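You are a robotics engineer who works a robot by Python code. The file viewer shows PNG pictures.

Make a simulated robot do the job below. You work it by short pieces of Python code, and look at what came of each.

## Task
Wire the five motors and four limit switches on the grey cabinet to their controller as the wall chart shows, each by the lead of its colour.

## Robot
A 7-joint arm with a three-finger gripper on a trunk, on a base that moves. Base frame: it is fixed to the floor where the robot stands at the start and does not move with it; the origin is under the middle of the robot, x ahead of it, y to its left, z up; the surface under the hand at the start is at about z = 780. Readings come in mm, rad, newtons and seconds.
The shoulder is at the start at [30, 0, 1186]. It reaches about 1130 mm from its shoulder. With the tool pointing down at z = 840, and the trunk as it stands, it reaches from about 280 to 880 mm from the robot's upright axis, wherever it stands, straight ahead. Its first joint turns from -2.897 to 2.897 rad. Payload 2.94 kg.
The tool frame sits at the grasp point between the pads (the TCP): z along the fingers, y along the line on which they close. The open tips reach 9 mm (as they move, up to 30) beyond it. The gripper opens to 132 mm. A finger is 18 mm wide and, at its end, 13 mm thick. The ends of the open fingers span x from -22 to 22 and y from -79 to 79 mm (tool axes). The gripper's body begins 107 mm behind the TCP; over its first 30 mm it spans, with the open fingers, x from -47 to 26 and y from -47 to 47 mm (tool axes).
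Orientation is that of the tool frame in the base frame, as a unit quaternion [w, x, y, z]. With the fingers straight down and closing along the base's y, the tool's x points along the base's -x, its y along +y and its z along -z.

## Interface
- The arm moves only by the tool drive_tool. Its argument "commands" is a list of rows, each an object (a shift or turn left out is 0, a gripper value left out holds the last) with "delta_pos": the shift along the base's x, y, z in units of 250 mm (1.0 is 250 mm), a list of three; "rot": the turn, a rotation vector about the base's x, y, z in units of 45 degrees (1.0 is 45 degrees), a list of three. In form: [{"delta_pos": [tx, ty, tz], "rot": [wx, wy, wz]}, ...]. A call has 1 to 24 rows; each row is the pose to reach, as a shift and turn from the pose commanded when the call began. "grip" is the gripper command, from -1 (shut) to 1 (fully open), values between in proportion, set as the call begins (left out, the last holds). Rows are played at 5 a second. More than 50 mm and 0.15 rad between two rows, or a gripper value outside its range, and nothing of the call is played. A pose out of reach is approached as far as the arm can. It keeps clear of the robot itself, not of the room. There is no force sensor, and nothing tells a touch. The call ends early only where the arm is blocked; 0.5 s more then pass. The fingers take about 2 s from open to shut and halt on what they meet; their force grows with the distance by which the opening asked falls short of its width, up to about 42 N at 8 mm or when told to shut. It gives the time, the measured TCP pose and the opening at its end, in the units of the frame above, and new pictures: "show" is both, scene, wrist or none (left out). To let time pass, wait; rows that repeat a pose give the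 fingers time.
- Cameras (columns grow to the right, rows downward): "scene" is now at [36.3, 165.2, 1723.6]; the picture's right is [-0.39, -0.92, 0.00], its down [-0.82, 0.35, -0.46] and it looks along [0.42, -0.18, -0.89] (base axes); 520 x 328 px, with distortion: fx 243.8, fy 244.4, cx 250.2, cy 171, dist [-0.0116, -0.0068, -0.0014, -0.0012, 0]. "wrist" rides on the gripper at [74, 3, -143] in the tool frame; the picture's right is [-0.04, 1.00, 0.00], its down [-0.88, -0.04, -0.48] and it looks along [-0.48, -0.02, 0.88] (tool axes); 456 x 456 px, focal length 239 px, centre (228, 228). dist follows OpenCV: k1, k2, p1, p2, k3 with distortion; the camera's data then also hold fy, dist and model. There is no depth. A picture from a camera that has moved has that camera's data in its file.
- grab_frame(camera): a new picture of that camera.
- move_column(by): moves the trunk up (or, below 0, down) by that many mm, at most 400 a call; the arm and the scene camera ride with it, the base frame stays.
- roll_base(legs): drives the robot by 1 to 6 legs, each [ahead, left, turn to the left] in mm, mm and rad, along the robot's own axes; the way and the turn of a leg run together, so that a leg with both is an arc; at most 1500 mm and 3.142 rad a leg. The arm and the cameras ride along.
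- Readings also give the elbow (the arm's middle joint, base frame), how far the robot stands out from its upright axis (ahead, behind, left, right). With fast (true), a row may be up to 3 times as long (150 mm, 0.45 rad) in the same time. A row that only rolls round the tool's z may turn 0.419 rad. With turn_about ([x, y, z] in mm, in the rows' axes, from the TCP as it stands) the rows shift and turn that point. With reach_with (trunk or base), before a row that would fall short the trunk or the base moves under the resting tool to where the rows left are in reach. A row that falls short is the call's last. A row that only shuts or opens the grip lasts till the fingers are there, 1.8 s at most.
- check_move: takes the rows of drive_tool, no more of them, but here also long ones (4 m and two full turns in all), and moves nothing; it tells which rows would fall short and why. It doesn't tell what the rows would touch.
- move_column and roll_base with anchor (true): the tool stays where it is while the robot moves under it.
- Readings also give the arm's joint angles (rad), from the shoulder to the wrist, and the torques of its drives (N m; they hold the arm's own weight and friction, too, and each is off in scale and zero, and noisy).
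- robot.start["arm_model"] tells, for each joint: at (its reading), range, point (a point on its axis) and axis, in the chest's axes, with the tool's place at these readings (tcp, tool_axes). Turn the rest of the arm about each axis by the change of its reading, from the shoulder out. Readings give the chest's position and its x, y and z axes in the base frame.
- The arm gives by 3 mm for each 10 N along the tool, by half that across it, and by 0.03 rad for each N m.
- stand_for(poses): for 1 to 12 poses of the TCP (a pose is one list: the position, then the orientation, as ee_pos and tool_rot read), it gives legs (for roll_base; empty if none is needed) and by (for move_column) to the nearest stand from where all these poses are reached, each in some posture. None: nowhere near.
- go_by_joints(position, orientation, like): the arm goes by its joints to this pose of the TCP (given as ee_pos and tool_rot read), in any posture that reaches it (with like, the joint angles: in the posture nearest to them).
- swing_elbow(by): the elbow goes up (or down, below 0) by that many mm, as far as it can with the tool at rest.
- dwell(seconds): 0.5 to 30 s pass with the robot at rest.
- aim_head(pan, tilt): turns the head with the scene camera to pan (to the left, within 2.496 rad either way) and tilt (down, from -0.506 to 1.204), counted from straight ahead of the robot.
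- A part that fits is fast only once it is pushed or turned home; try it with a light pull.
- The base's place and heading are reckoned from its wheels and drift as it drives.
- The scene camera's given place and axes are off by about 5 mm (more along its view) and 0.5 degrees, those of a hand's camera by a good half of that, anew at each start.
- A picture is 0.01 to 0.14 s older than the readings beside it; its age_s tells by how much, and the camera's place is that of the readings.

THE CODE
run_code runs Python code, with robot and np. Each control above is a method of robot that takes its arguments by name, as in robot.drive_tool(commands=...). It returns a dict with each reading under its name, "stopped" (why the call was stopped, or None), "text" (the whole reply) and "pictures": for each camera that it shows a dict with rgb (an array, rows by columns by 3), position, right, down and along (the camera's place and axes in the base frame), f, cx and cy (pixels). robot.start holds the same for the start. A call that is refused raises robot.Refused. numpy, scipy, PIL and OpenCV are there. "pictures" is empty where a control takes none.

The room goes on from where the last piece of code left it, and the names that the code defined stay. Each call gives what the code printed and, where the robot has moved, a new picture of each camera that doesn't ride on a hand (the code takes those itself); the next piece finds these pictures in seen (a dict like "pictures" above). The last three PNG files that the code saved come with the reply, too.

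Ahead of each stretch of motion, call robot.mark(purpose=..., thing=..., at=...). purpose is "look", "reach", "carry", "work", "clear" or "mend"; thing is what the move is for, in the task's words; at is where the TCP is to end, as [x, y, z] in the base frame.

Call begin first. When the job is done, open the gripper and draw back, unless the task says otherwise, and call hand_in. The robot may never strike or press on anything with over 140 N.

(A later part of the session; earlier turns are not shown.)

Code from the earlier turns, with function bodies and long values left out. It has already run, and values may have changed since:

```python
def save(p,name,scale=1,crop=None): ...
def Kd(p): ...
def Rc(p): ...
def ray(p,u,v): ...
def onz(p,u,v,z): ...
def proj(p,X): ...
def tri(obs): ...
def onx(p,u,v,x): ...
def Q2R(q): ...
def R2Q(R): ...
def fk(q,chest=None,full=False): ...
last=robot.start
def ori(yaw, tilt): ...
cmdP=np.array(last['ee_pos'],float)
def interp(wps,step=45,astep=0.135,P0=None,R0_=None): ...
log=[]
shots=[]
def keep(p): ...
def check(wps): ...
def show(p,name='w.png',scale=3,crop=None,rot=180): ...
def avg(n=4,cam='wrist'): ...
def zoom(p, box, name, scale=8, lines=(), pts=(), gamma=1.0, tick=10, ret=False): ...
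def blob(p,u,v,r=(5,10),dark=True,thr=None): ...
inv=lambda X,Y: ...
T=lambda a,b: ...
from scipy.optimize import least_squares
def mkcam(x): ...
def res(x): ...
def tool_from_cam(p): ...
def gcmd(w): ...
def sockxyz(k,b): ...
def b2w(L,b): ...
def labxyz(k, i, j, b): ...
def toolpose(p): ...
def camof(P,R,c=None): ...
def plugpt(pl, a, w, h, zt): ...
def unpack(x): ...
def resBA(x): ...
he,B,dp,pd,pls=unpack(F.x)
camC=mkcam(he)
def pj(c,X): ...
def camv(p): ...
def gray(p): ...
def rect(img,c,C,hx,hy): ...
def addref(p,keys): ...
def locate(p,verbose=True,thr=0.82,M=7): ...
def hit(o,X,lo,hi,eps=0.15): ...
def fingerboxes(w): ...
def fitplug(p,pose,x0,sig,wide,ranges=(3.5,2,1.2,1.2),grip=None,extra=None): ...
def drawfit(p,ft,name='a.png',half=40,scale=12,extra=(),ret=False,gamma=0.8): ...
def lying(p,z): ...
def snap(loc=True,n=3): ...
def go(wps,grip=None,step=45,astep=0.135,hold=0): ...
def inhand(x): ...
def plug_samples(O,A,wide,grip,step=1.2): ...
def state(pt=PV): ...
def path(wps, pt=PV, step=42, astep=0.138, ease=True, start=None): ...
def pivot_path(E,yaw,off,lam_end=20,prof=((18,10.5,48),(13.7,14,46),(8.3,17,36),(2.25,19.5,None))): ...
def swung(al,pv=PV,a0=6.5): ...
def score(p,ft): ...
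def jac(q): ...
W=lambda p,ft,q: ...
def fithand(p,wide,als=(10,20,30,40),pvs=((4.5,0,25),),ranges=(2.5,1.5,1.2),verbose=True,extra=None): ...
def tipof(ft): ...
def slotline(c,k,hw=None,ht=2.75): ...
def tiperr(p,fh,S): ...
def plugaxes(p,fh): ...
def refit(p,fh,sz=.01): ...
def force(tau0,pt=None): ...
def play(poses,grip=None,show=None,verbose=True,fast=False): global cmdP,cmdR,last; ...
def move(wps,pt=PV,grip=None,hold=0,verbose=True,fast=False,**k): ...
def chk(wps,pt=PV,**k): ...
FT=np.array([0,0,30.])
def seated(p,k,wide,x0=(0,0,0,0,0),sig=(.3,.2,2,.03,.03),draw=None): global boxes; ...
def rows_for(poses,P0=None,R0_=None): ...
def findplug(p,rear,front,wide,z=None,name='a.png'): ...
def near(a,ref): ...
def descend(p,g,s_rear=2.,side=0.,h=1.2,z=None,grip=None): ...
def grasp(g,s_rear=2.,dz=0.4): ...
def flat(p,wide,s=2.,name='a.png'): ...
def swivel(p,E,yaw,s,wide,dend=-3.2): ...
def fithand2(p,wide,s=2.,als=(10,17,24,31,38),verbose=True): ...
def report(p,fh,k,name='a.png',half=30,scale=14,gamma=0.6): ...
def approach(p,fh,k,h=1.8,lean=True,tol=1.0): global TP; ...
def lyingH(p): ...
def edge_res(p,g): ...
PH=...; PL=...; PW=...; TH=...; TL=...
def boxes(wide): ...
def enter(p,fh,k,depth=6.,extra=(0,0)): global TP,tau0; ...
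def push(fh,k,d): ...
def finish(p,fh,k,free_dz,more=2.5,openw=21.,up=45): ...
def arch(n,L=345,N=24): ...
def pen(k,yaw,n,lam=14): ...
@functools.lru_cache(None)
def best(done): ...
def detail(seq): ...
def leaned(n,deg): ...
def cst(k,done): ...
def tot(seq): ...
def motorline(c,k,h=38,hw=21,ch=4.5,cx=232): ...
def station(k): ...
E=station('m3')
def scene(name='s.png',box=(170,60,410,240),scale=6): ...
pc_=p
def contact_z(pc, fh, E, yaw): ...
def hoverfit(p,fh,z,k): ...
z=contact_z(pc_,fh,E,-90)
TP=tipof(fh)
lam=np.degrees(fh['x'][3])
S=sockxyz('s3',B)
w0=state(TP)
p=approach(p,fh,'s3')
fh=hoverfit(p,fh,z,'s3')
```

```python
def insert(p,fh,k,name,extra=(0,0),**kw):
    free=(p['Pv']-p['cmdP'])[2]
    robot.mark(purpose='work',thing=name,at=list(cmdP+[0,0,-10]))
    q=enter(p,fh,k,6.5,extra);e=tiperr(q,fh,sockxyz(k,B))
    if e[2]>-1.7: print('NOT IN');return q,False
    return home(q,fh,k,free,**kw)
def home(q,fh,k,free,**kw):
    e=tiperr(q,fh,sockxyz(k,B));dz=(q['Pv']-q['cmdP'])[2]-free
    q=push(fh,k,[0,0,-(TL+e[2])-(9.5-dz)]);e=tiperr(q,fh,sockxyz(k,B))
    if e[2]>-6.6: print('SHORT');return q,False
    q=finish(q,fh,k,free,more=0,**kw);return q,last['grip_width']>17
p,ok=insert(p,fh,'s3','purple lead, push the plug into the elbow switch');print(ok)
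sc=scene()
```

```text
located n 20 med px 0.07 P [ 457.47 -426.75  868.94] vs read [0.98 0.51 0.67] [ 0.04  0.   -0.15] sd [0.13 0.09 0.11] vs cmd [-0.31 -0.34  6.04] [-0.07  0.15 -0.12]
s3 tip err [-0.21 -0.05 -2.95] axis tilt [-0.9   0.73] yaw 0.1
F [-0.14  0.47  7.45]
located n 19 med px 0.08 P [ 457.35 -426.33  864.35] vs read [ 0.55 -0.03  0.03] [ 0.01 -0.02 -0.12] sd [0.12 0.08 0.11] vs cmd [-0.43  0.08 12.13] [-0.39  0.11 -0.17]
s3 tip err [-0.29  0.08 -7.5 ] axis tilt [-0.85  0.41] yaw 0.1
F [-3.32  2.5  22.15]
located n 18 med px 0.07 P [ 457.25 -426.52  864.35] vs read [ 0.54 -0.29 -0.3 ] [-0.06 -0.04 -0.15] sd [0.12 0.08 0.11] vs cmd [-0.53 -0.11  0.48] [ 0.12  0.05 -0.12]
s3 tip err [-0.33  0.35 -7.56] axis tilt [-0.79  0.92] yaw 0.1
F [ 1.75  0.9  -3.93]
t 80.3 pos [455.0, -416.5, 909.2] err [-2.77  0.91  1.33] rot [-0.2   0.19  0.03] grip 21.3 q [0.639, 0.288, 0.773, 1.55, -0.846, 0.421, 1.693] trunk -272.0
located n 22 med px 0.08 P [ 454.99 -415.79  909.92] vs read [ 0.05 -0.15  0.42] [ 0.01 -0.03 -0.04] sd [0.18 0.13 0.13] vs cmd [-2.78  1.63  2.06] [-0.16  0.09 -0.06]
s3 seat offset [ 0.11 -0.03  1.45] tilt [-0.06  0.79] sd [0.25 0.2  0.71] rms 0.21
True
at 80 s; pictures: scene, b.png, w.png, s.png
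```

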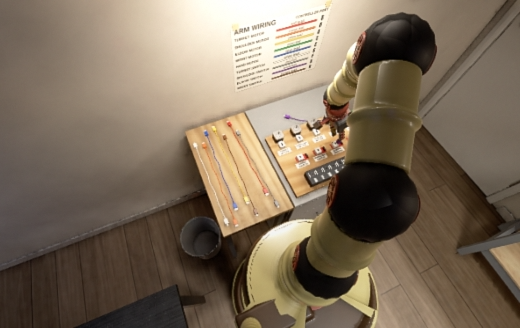

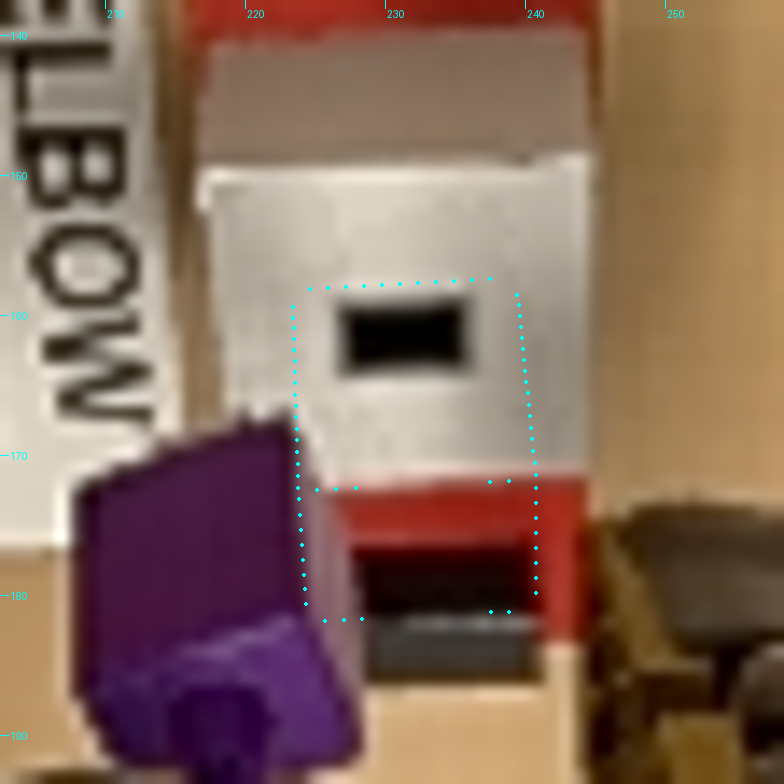

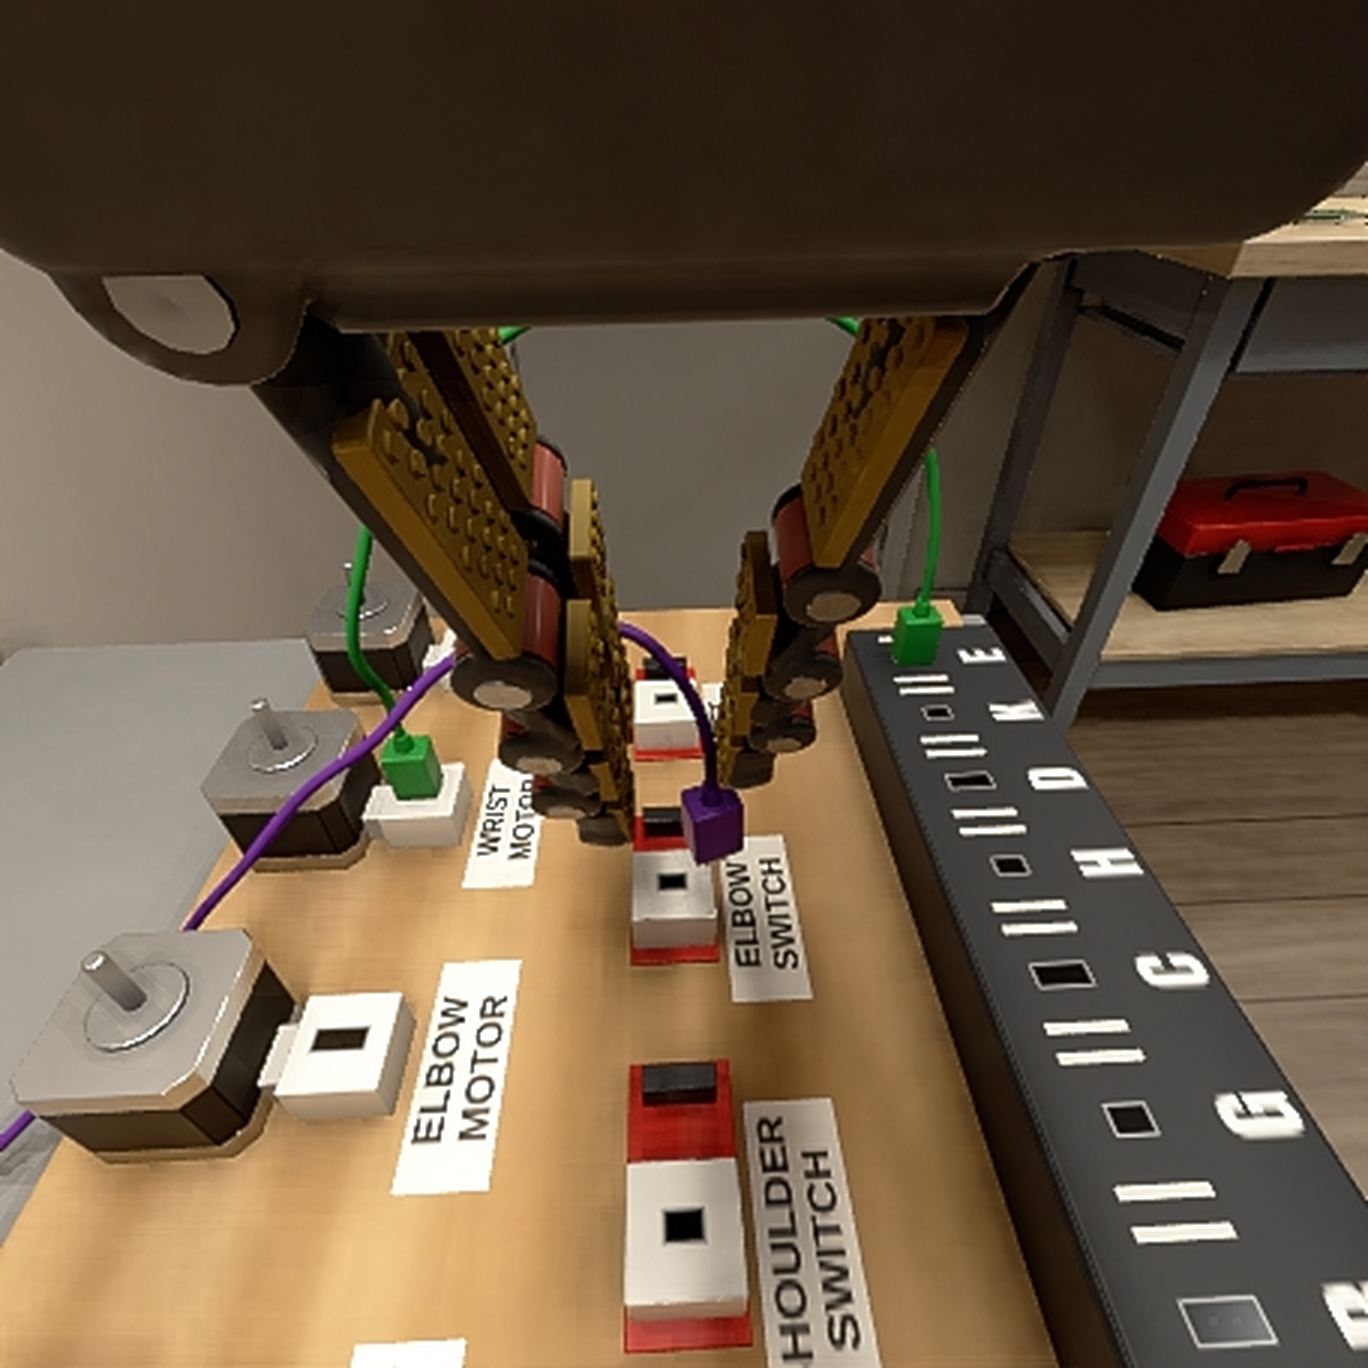

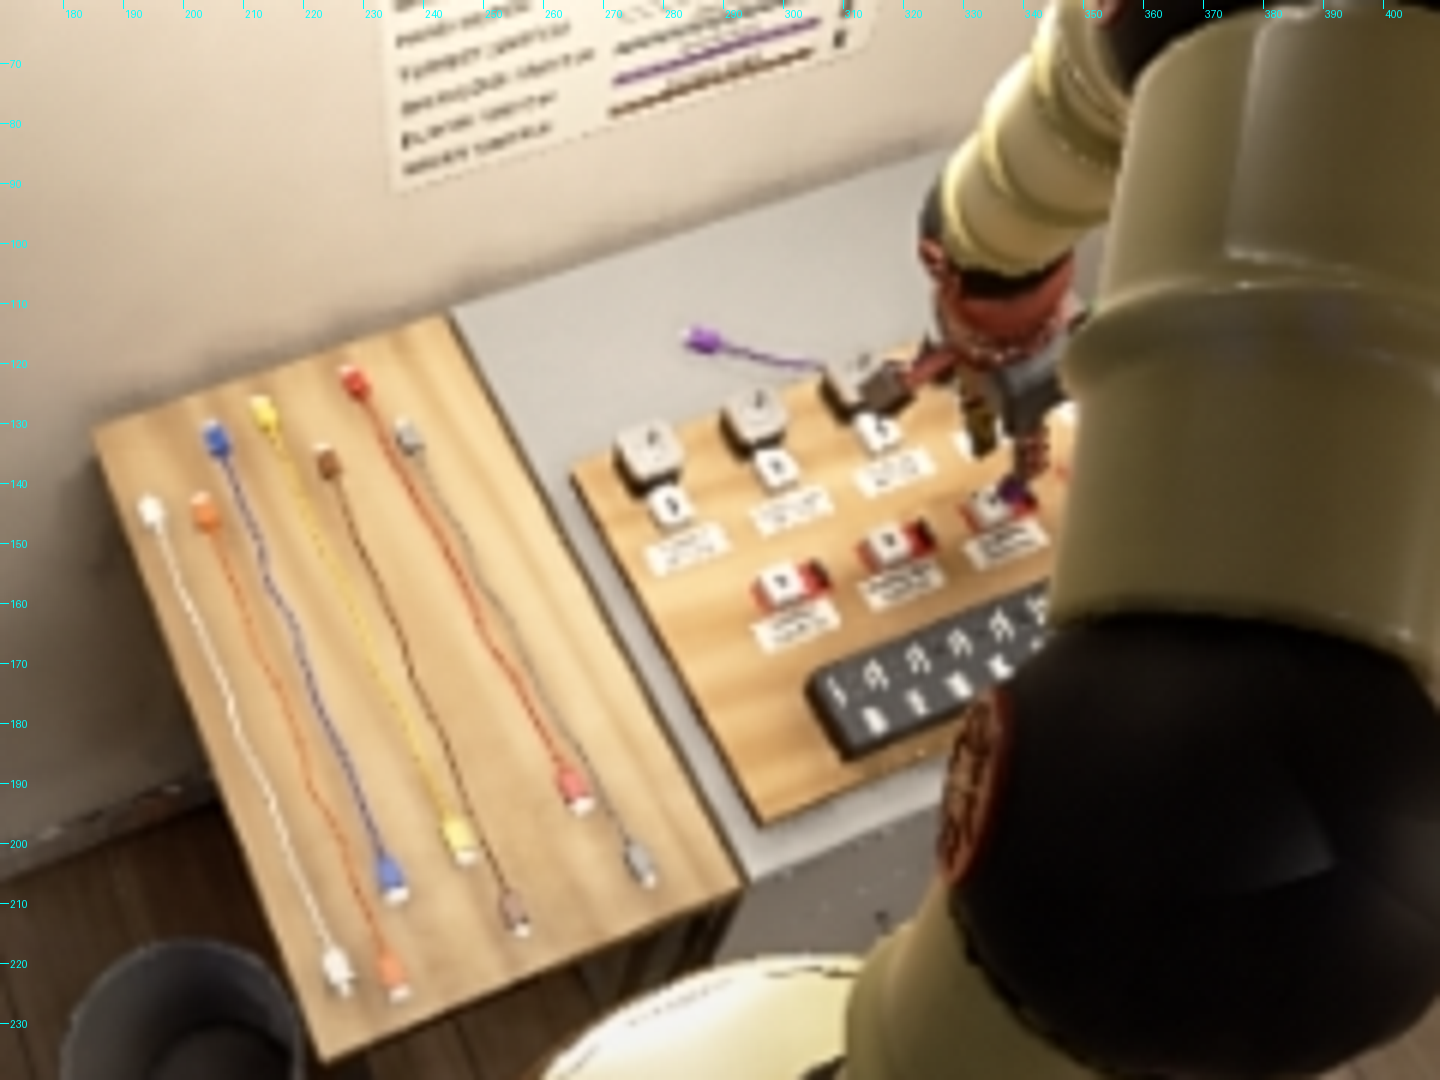

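```python
p=snap()
zoom(p,(190,150,340,290),'a.png',10,gamma=.6)
zoom(shots[-3],(190,150,340,290),'b.png',10,gamma=.6)
for l in log[-4:]: print(l['time'],l['grip_width'],l['joint torques'])
```

```text
located n 22 med px 0.08 P [ 454.99 -415.78  909.92] vs read [ 0.05 -0.15  0.42] [ 0.01 -0.03 -0.04] sd [0.18 0.13 0.13] vs cmd [-2.78  1.63  2.06] [-0.16  0.09 -0.06]
76.2 15.2 [-1.75, -16.59, -13.23, -4.12, 0.2, -0.97, 0.0]
77.3 15.2 [0.17, -30.65, -24.35, -7.99, -0.6, 0.94, 0.0]
78.4 21.3 [-1.5, -29.26, -22.28, -7.7, -0.37, 0.38, -0.03]
80.3 21.3 [-0.98, -28.06, -22.57, -7.97, -0.38, 0.14, -0.01]
at 80 s; pictures: a.png, b.png
```

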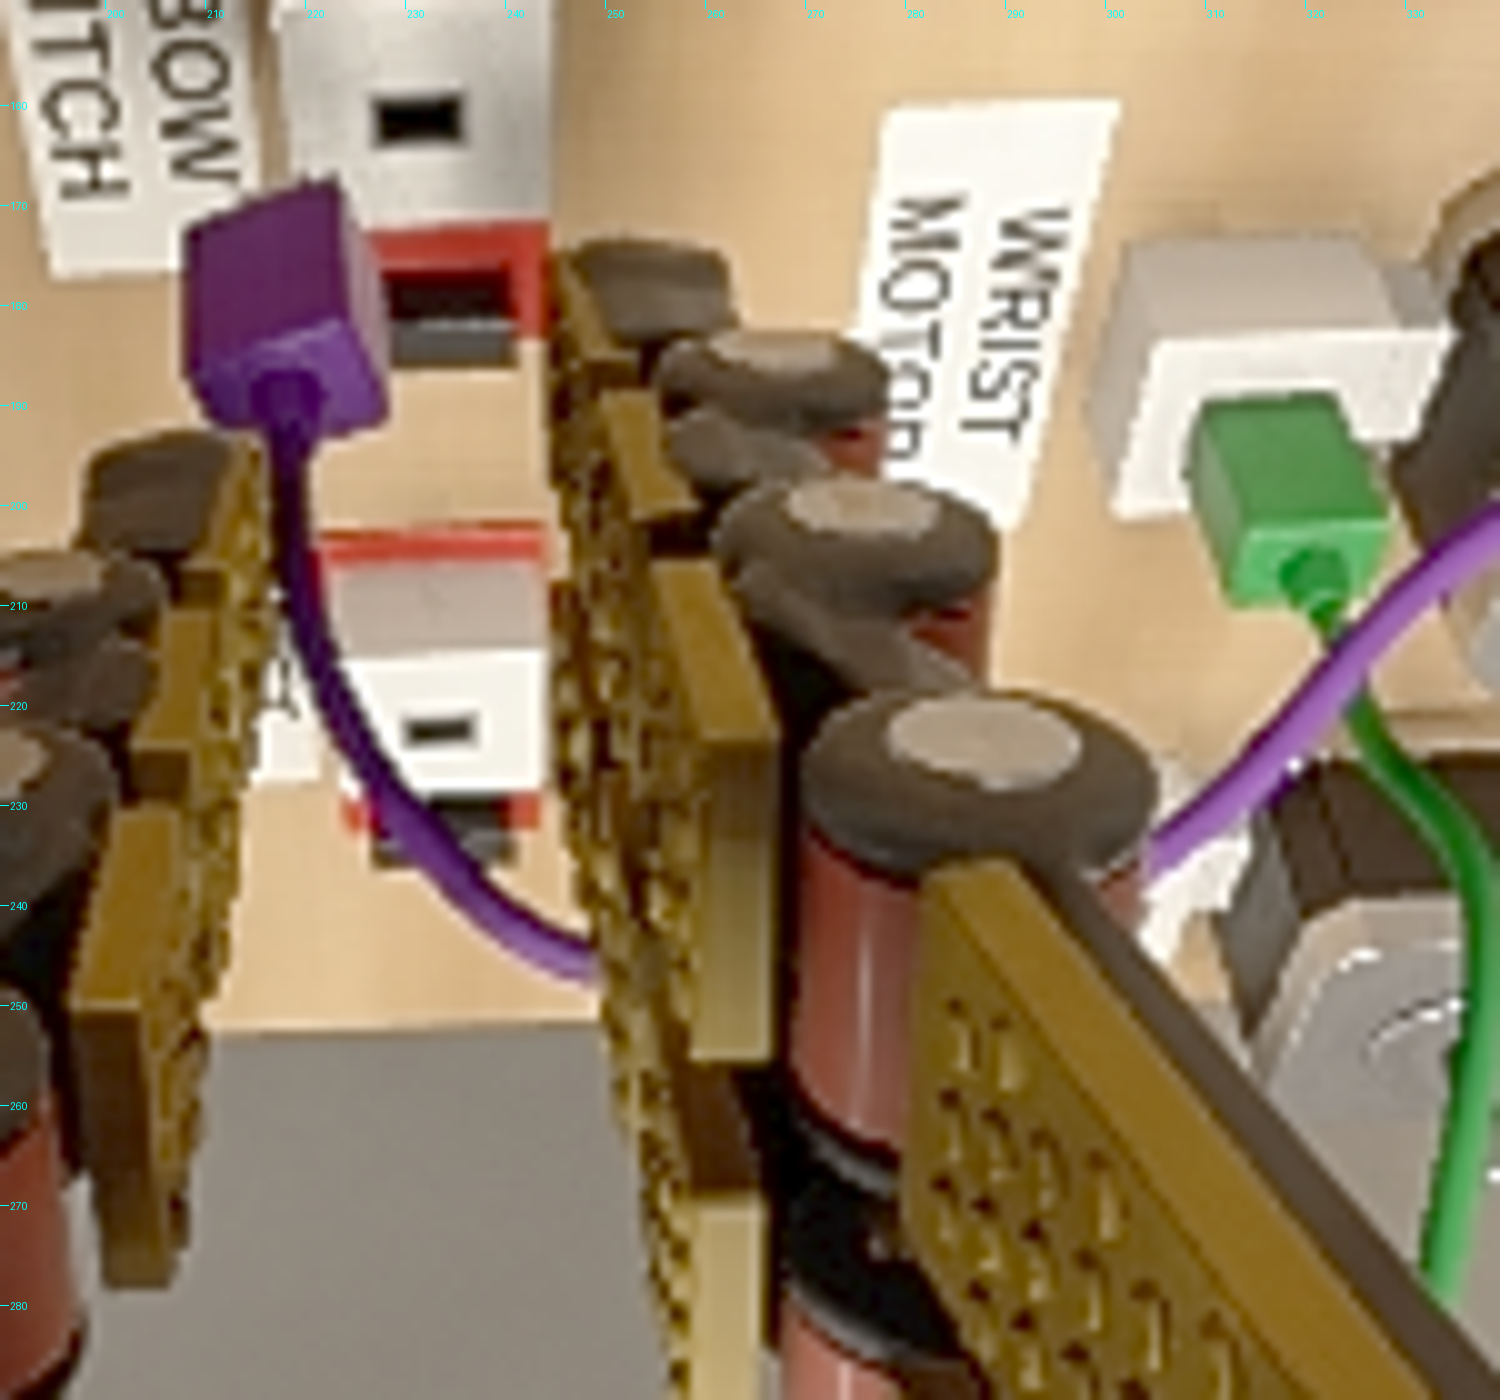

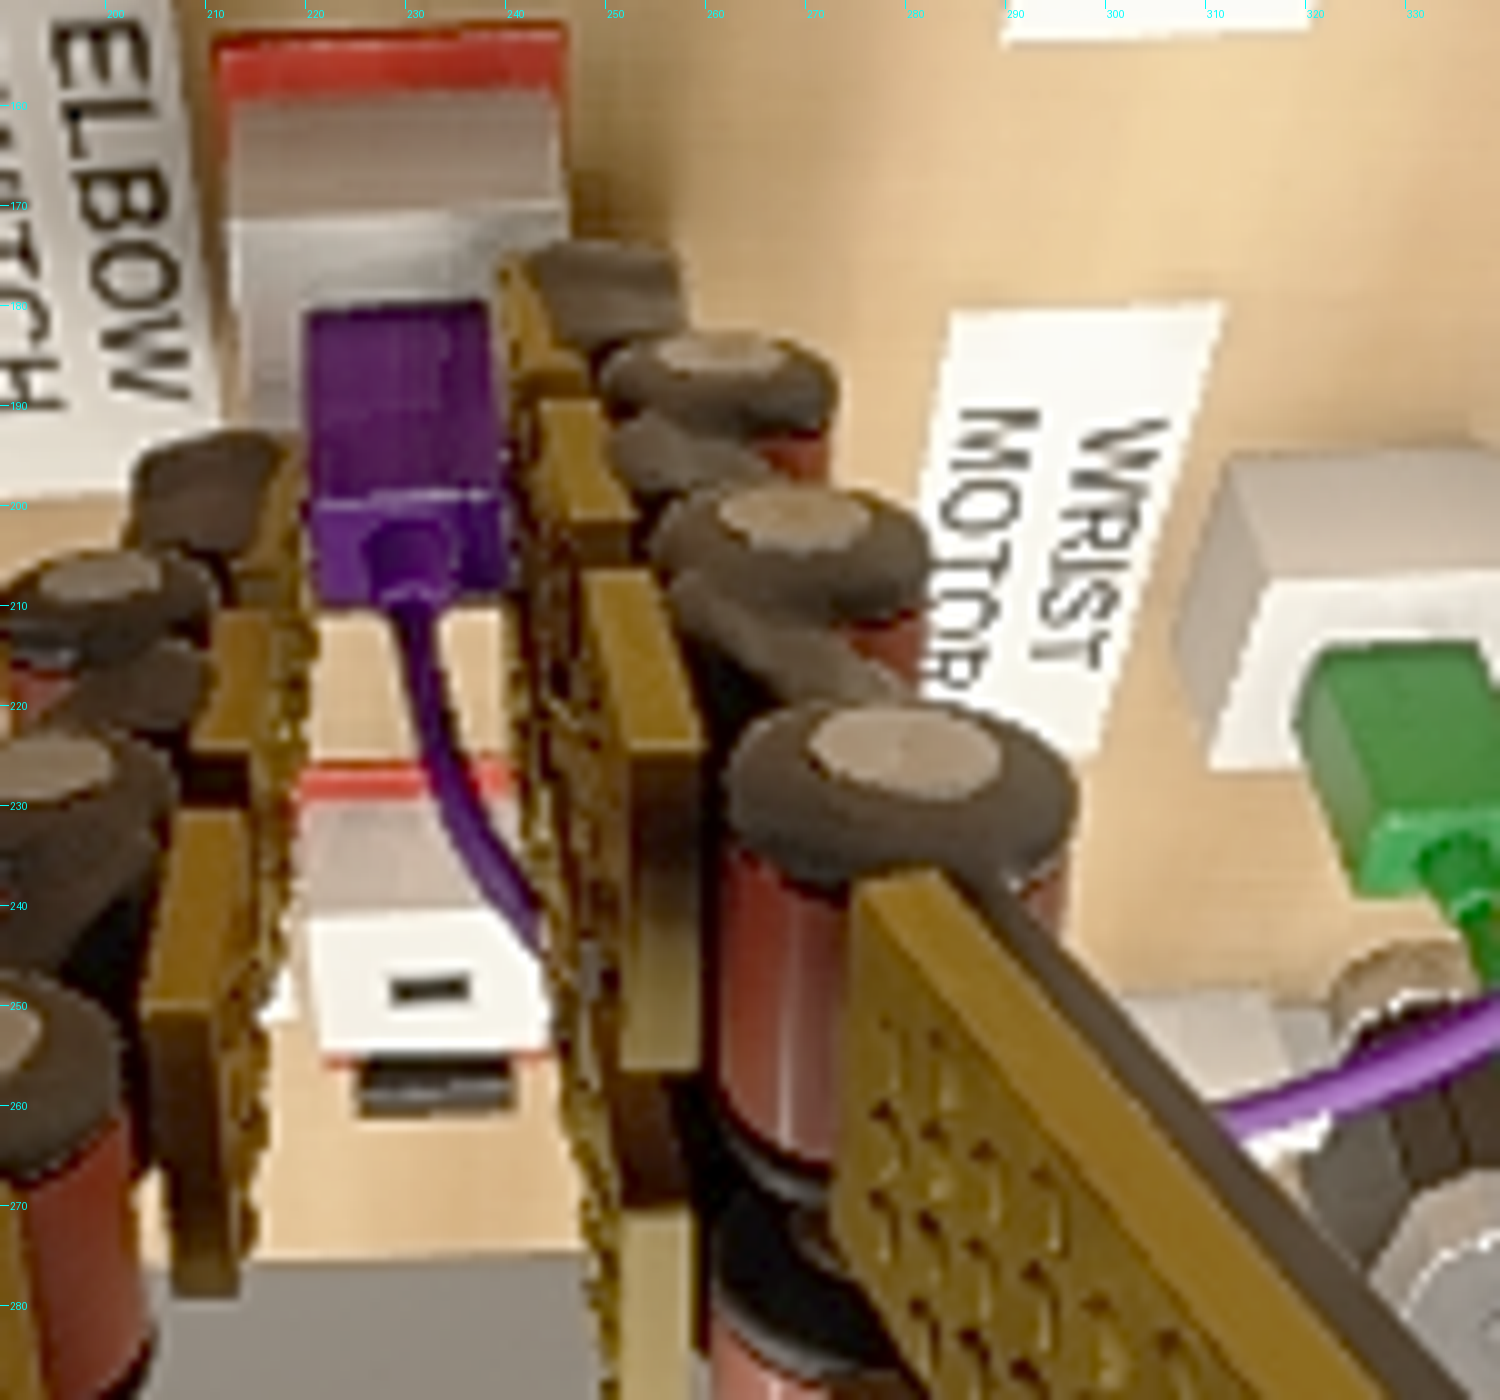

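```python
X=np.array([(0,1,1),(0,-1,1),(0,-1,-1),(0,1,-1),(1,1,1),(1,-1,1)])*[PL,PW/2-.2,PH/2-.2]
U=np.array([(208,186),(223.7,181.5),(228.3,191),(212,194.5),(207.7,172.5),(223,167.5)])
def rs(x): O,A=inhand(x);return (pj(camC,X@A.T+O)-U).ravel()
for sgn in (1,-1):
    X[:,1]*=-1
    ff=least_squares(rs,[2,-10,47,.3,0,0]);print(ff.x,ff.cost)
    if sgn==1 or ff.cost<bestc: bestc=ff.cost;xh=ff.x
g=fitplug(p,inhand,xh,np.array([3,3,4,.2,.2,.2]),False,ranges=(1.5,1.2));print(g['x'],g['rms']);drawfit(p,g,half=25,scale=14)
print('rear',W(p,g,(0,0,0)),'tip',W(p,g,(PL+TL,0,0)),'axes',p['Rv'].as_matrix()@g['A']);print('fingertip',p['Pv']+p['Rv'].apply(FT),state(FT))
print(onx(camC,248,246,-23))
```

```text
[ -1.38 -11.1   69.     1.97  -2.79  -0.44] 1.4578663184694376
[  2.46 -10.49  57.52   0.3   -0.26   0.05] 0.6568033187101849
[ 5.45 -9.63 47.85  0.31 -0.31  0.04] 0.1959079181939951
rear [ 445.3 -428.9  863.6] tip [ 444.08 -431.48  834.24] axes [[-0.04 -0.95 -0.31]
 [-0.09 -0.3   0.95]
 [-1.    0.07 -0.07]]
fingertip [ 454.96 -427.16  882.16] [ 457.79 -428.71  880.08  -89.9    22.13]
[-23.    11.52   3.01]
at 80 s; pictures: a.png
```

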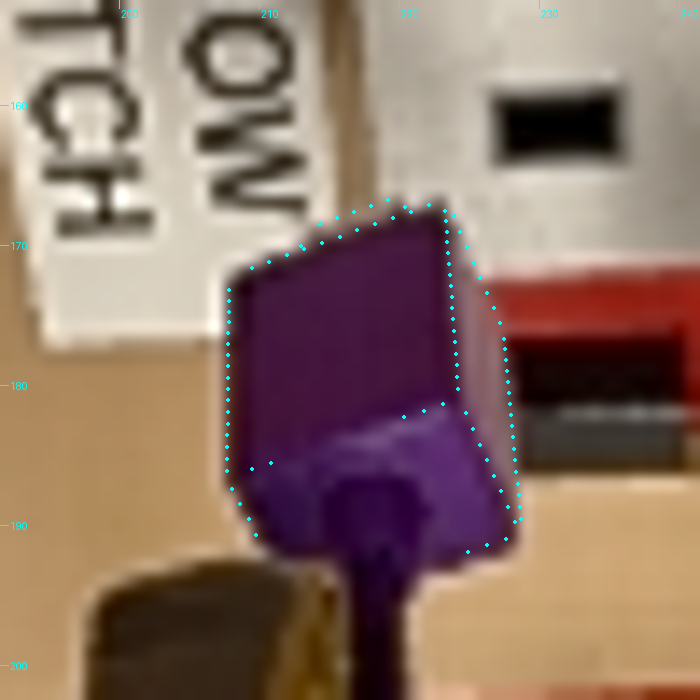

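```python
robot.mark(purpose='mend',thing='purple plug that came out: lay it flat on the board',at=[508,-405,862])
move([(490,-405,880,-90,22),(513,-380,870,-90,22),(514,-380,850,-90,22),(511,-395,838,-90,20),(508,-410,828,-90,16)],pt=FT,step=14)
p=snap();show(p);zoom(p,(180,120,300,260),'a.png',9,gamma=.7)
```

```text
t 82.9 pos [505.0, -401.2, 858.5] err [-3.    0.53  1.66] rot [-0.02  0.22 -0.19] grip 21.3 q [0.604, 0.496, 0.668, 1.447, -0.578, 0.433, 1.485] trunk -272.0
located n 16 med px 0.08 P [ 505.93 -400.91  859.83] vs read [ 0.55 -0.09  0.73] [ 0.   -0.01 -0.04] sd [0.11 0.12 0.25] vs cmd [-2.07  0.82  2.99] [-0.03  0.18 -0.19]
at 83 s; pictures: scene, w.png, a.png
```

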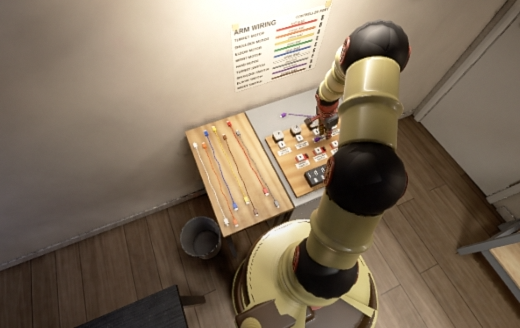

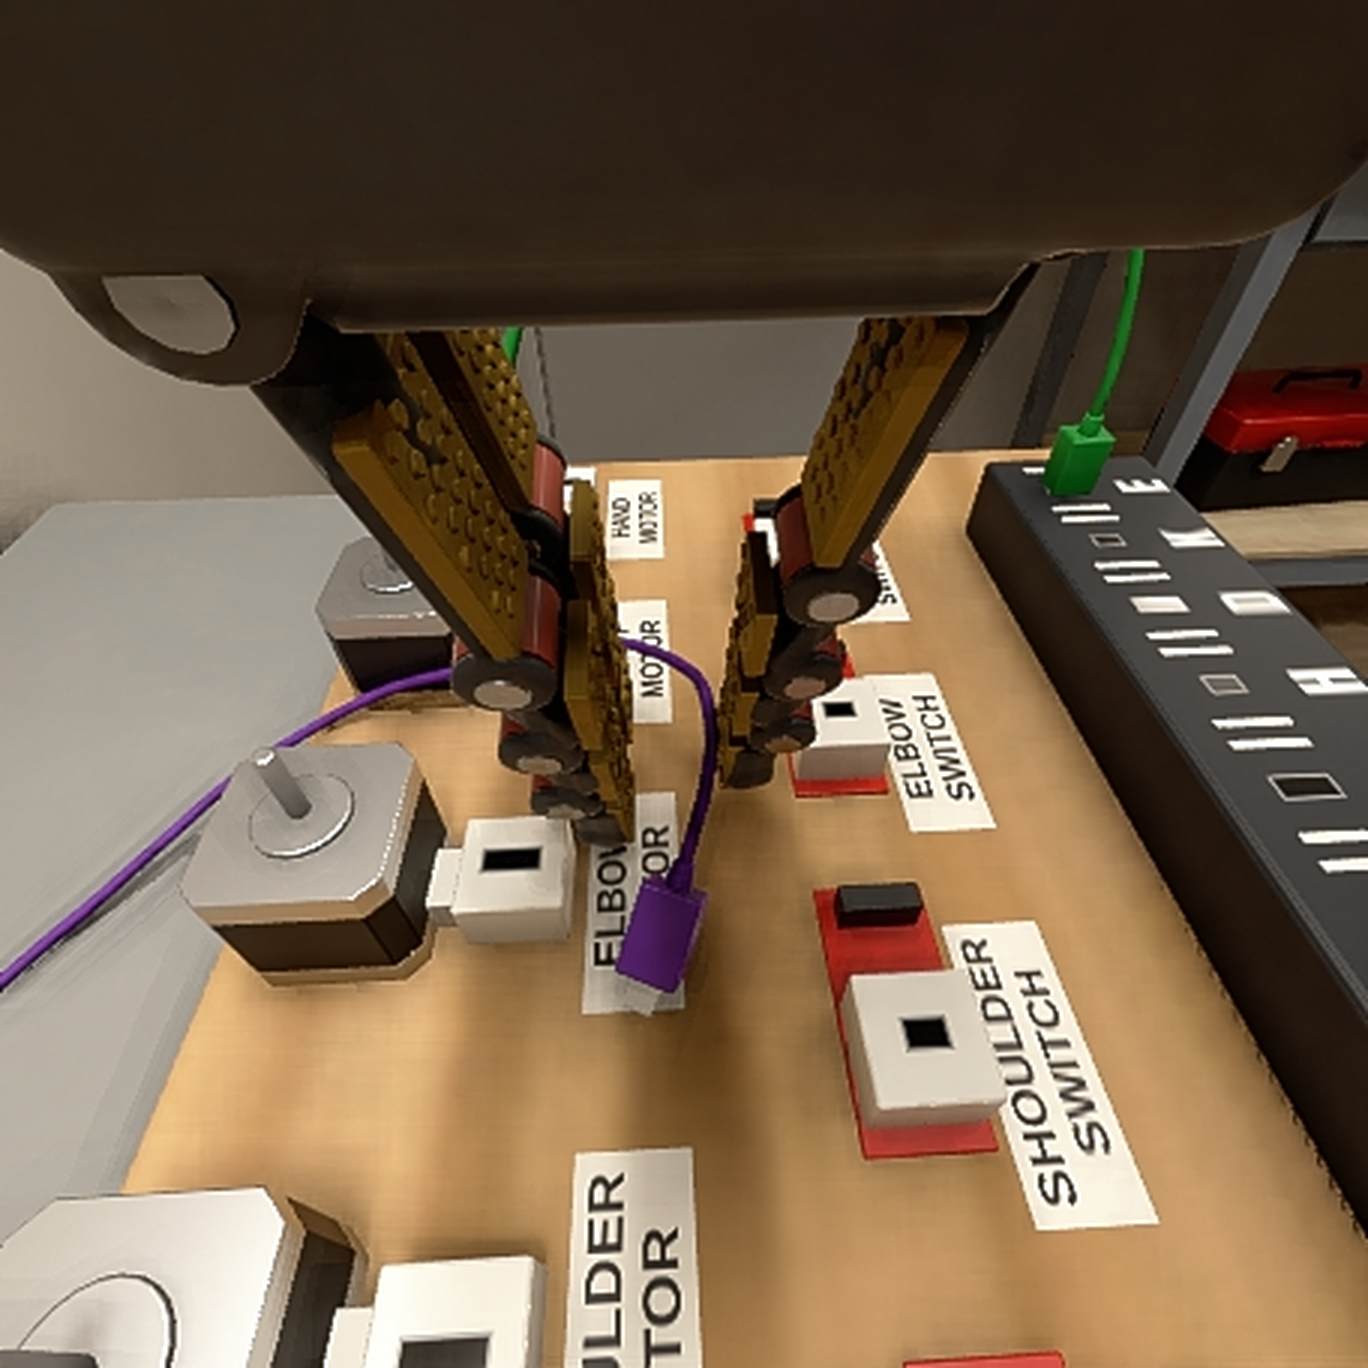

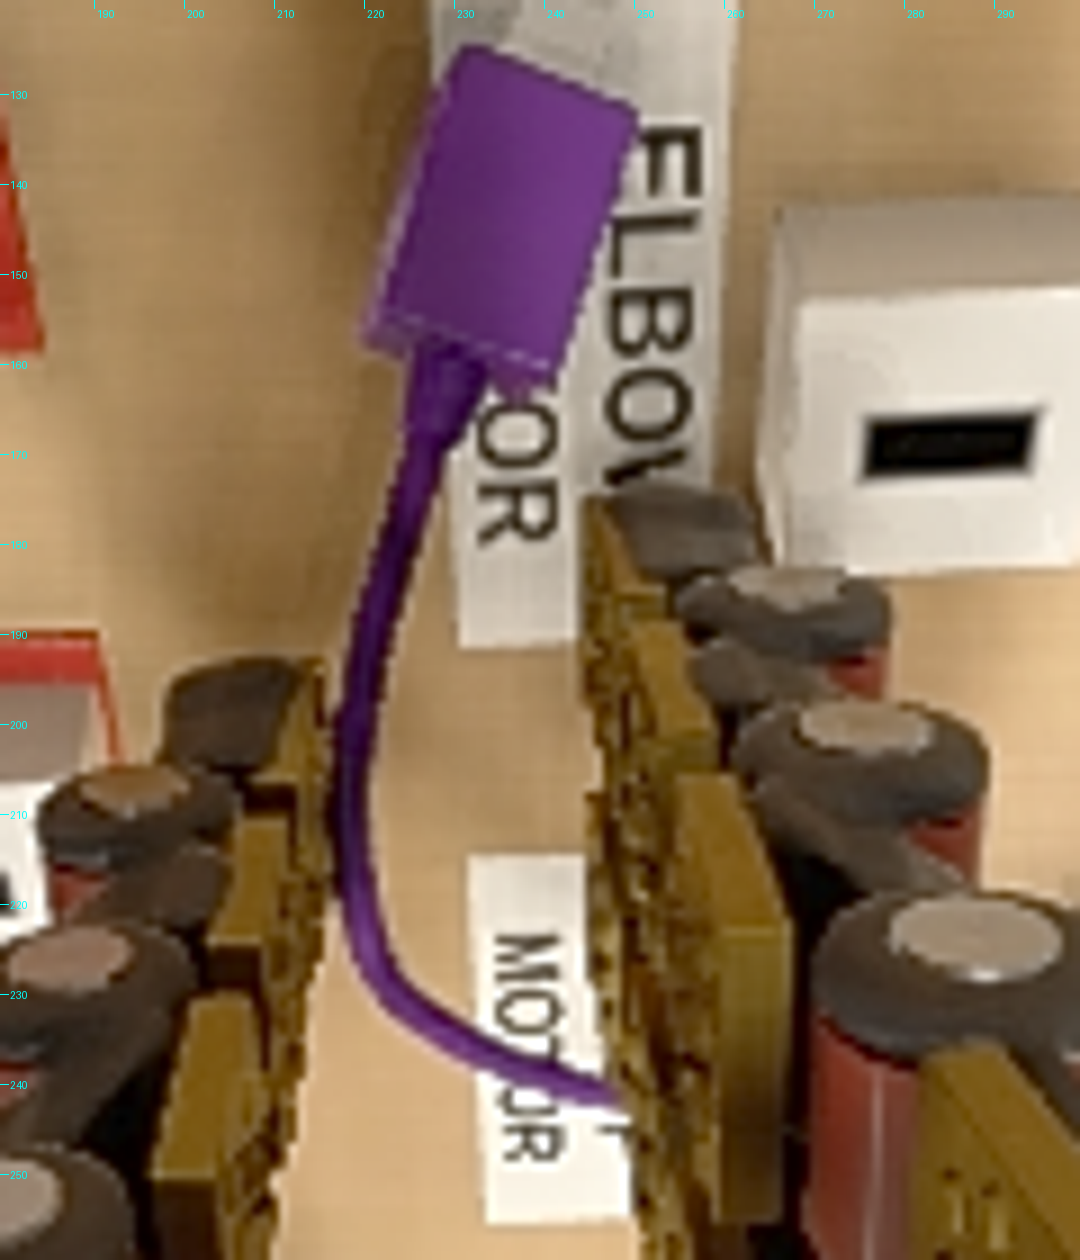

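```python
move([(505,-407,814,-92,9),(503,-400,806,-96,2)],pt=FT,step=10,astep=.08)
p=snap();show(p);zoom(p,(180,120,300,260),'a.png',9,gamma=.7)
```

```text
t 85.2 pos [501.3, -397.9, 837.3] err [-1.81  1.06  1.32] rot [ 0.14  0.13 -0.  ] grip 21.3 q [0.691, 0.63, 0.541, 1.414, -0.056, 0.538, 1.031] trunk -272.0
located n 16 med px 0.09 P [ 501.35 -398.93  838.28] vs read [ 0.31 -0.59  0.58] [-0.04  0.08 -0.05] sd [0.1  0.09 0.21] vs cmd [-1.76  0.03  2.29] [ 0.11  0.26 -0.04]
at 86 s; pictures: scene, w.png, a.png
```

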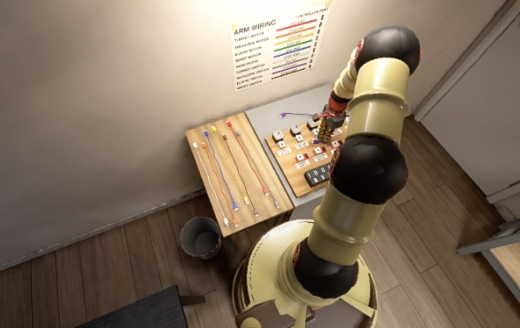

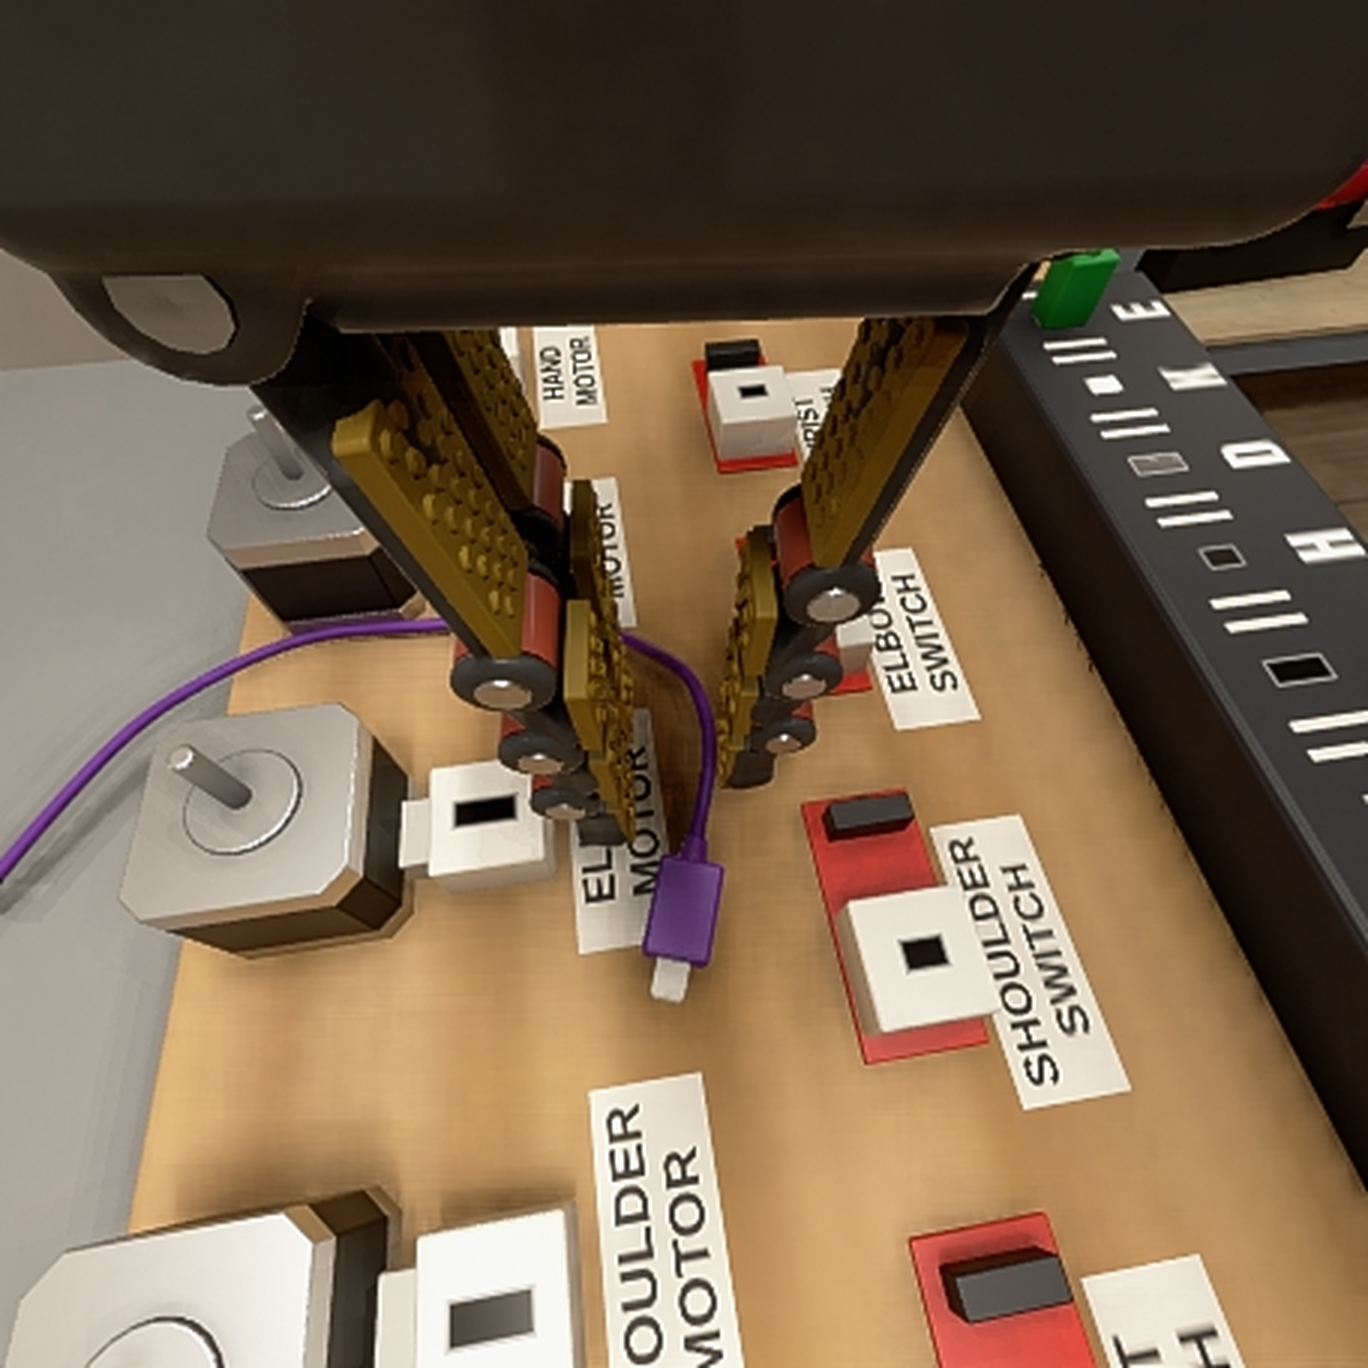

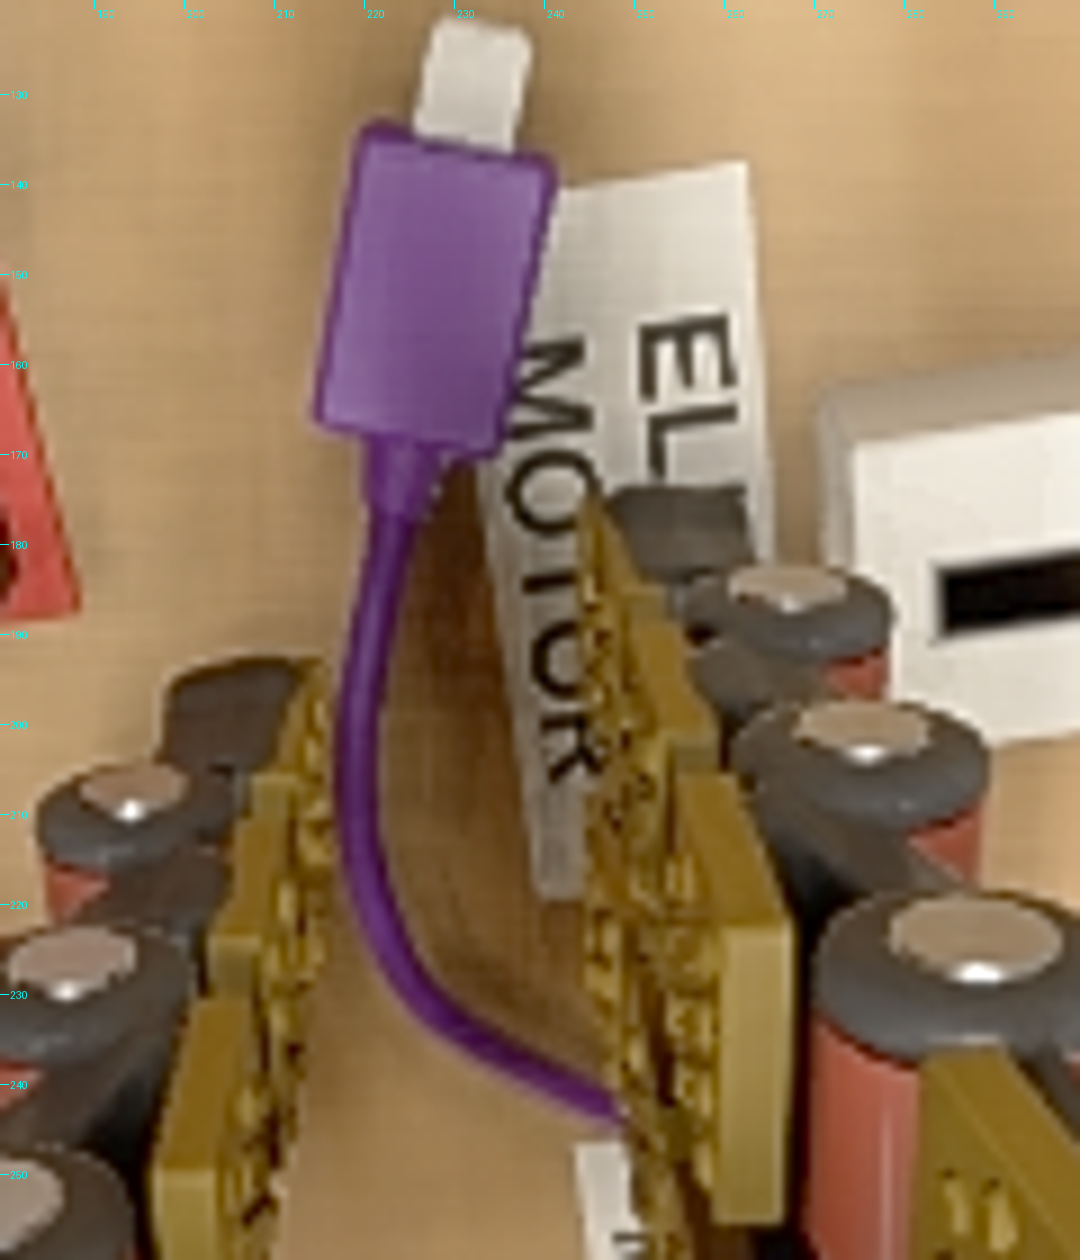

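```python
move([(505,-419,808,-72,5),(519,-426,807,-32,7)],pt=FT,step=10,astep=.13,grip=gcmd(28))
p=snap();show(p);zoom(p,(180,120,300,260),'a.png',9,gamma=.7)
```

```text
t 88.4 pos [514.6, -423.8, 838.2] err [-1.3   0.26  1.42] rot [0.11 0.05 0.14] grip 27.9 q [0.73, 0.63, 0.543, 1.417, 0.051, 0.429, -0.216] trunk -272.0
located n 10 med px 0.10 P [ 514.4  -423.7   838.79] vs read [0.37 0.27 0.16] [ 0.03 -0.03 -0.05] sd [0.08 0.09 0.08] vs cmd [-1.5   0.36  2.01] [0.09 0.04 0.01]
at 88 s; pictures: scene, w.png, a.png
```

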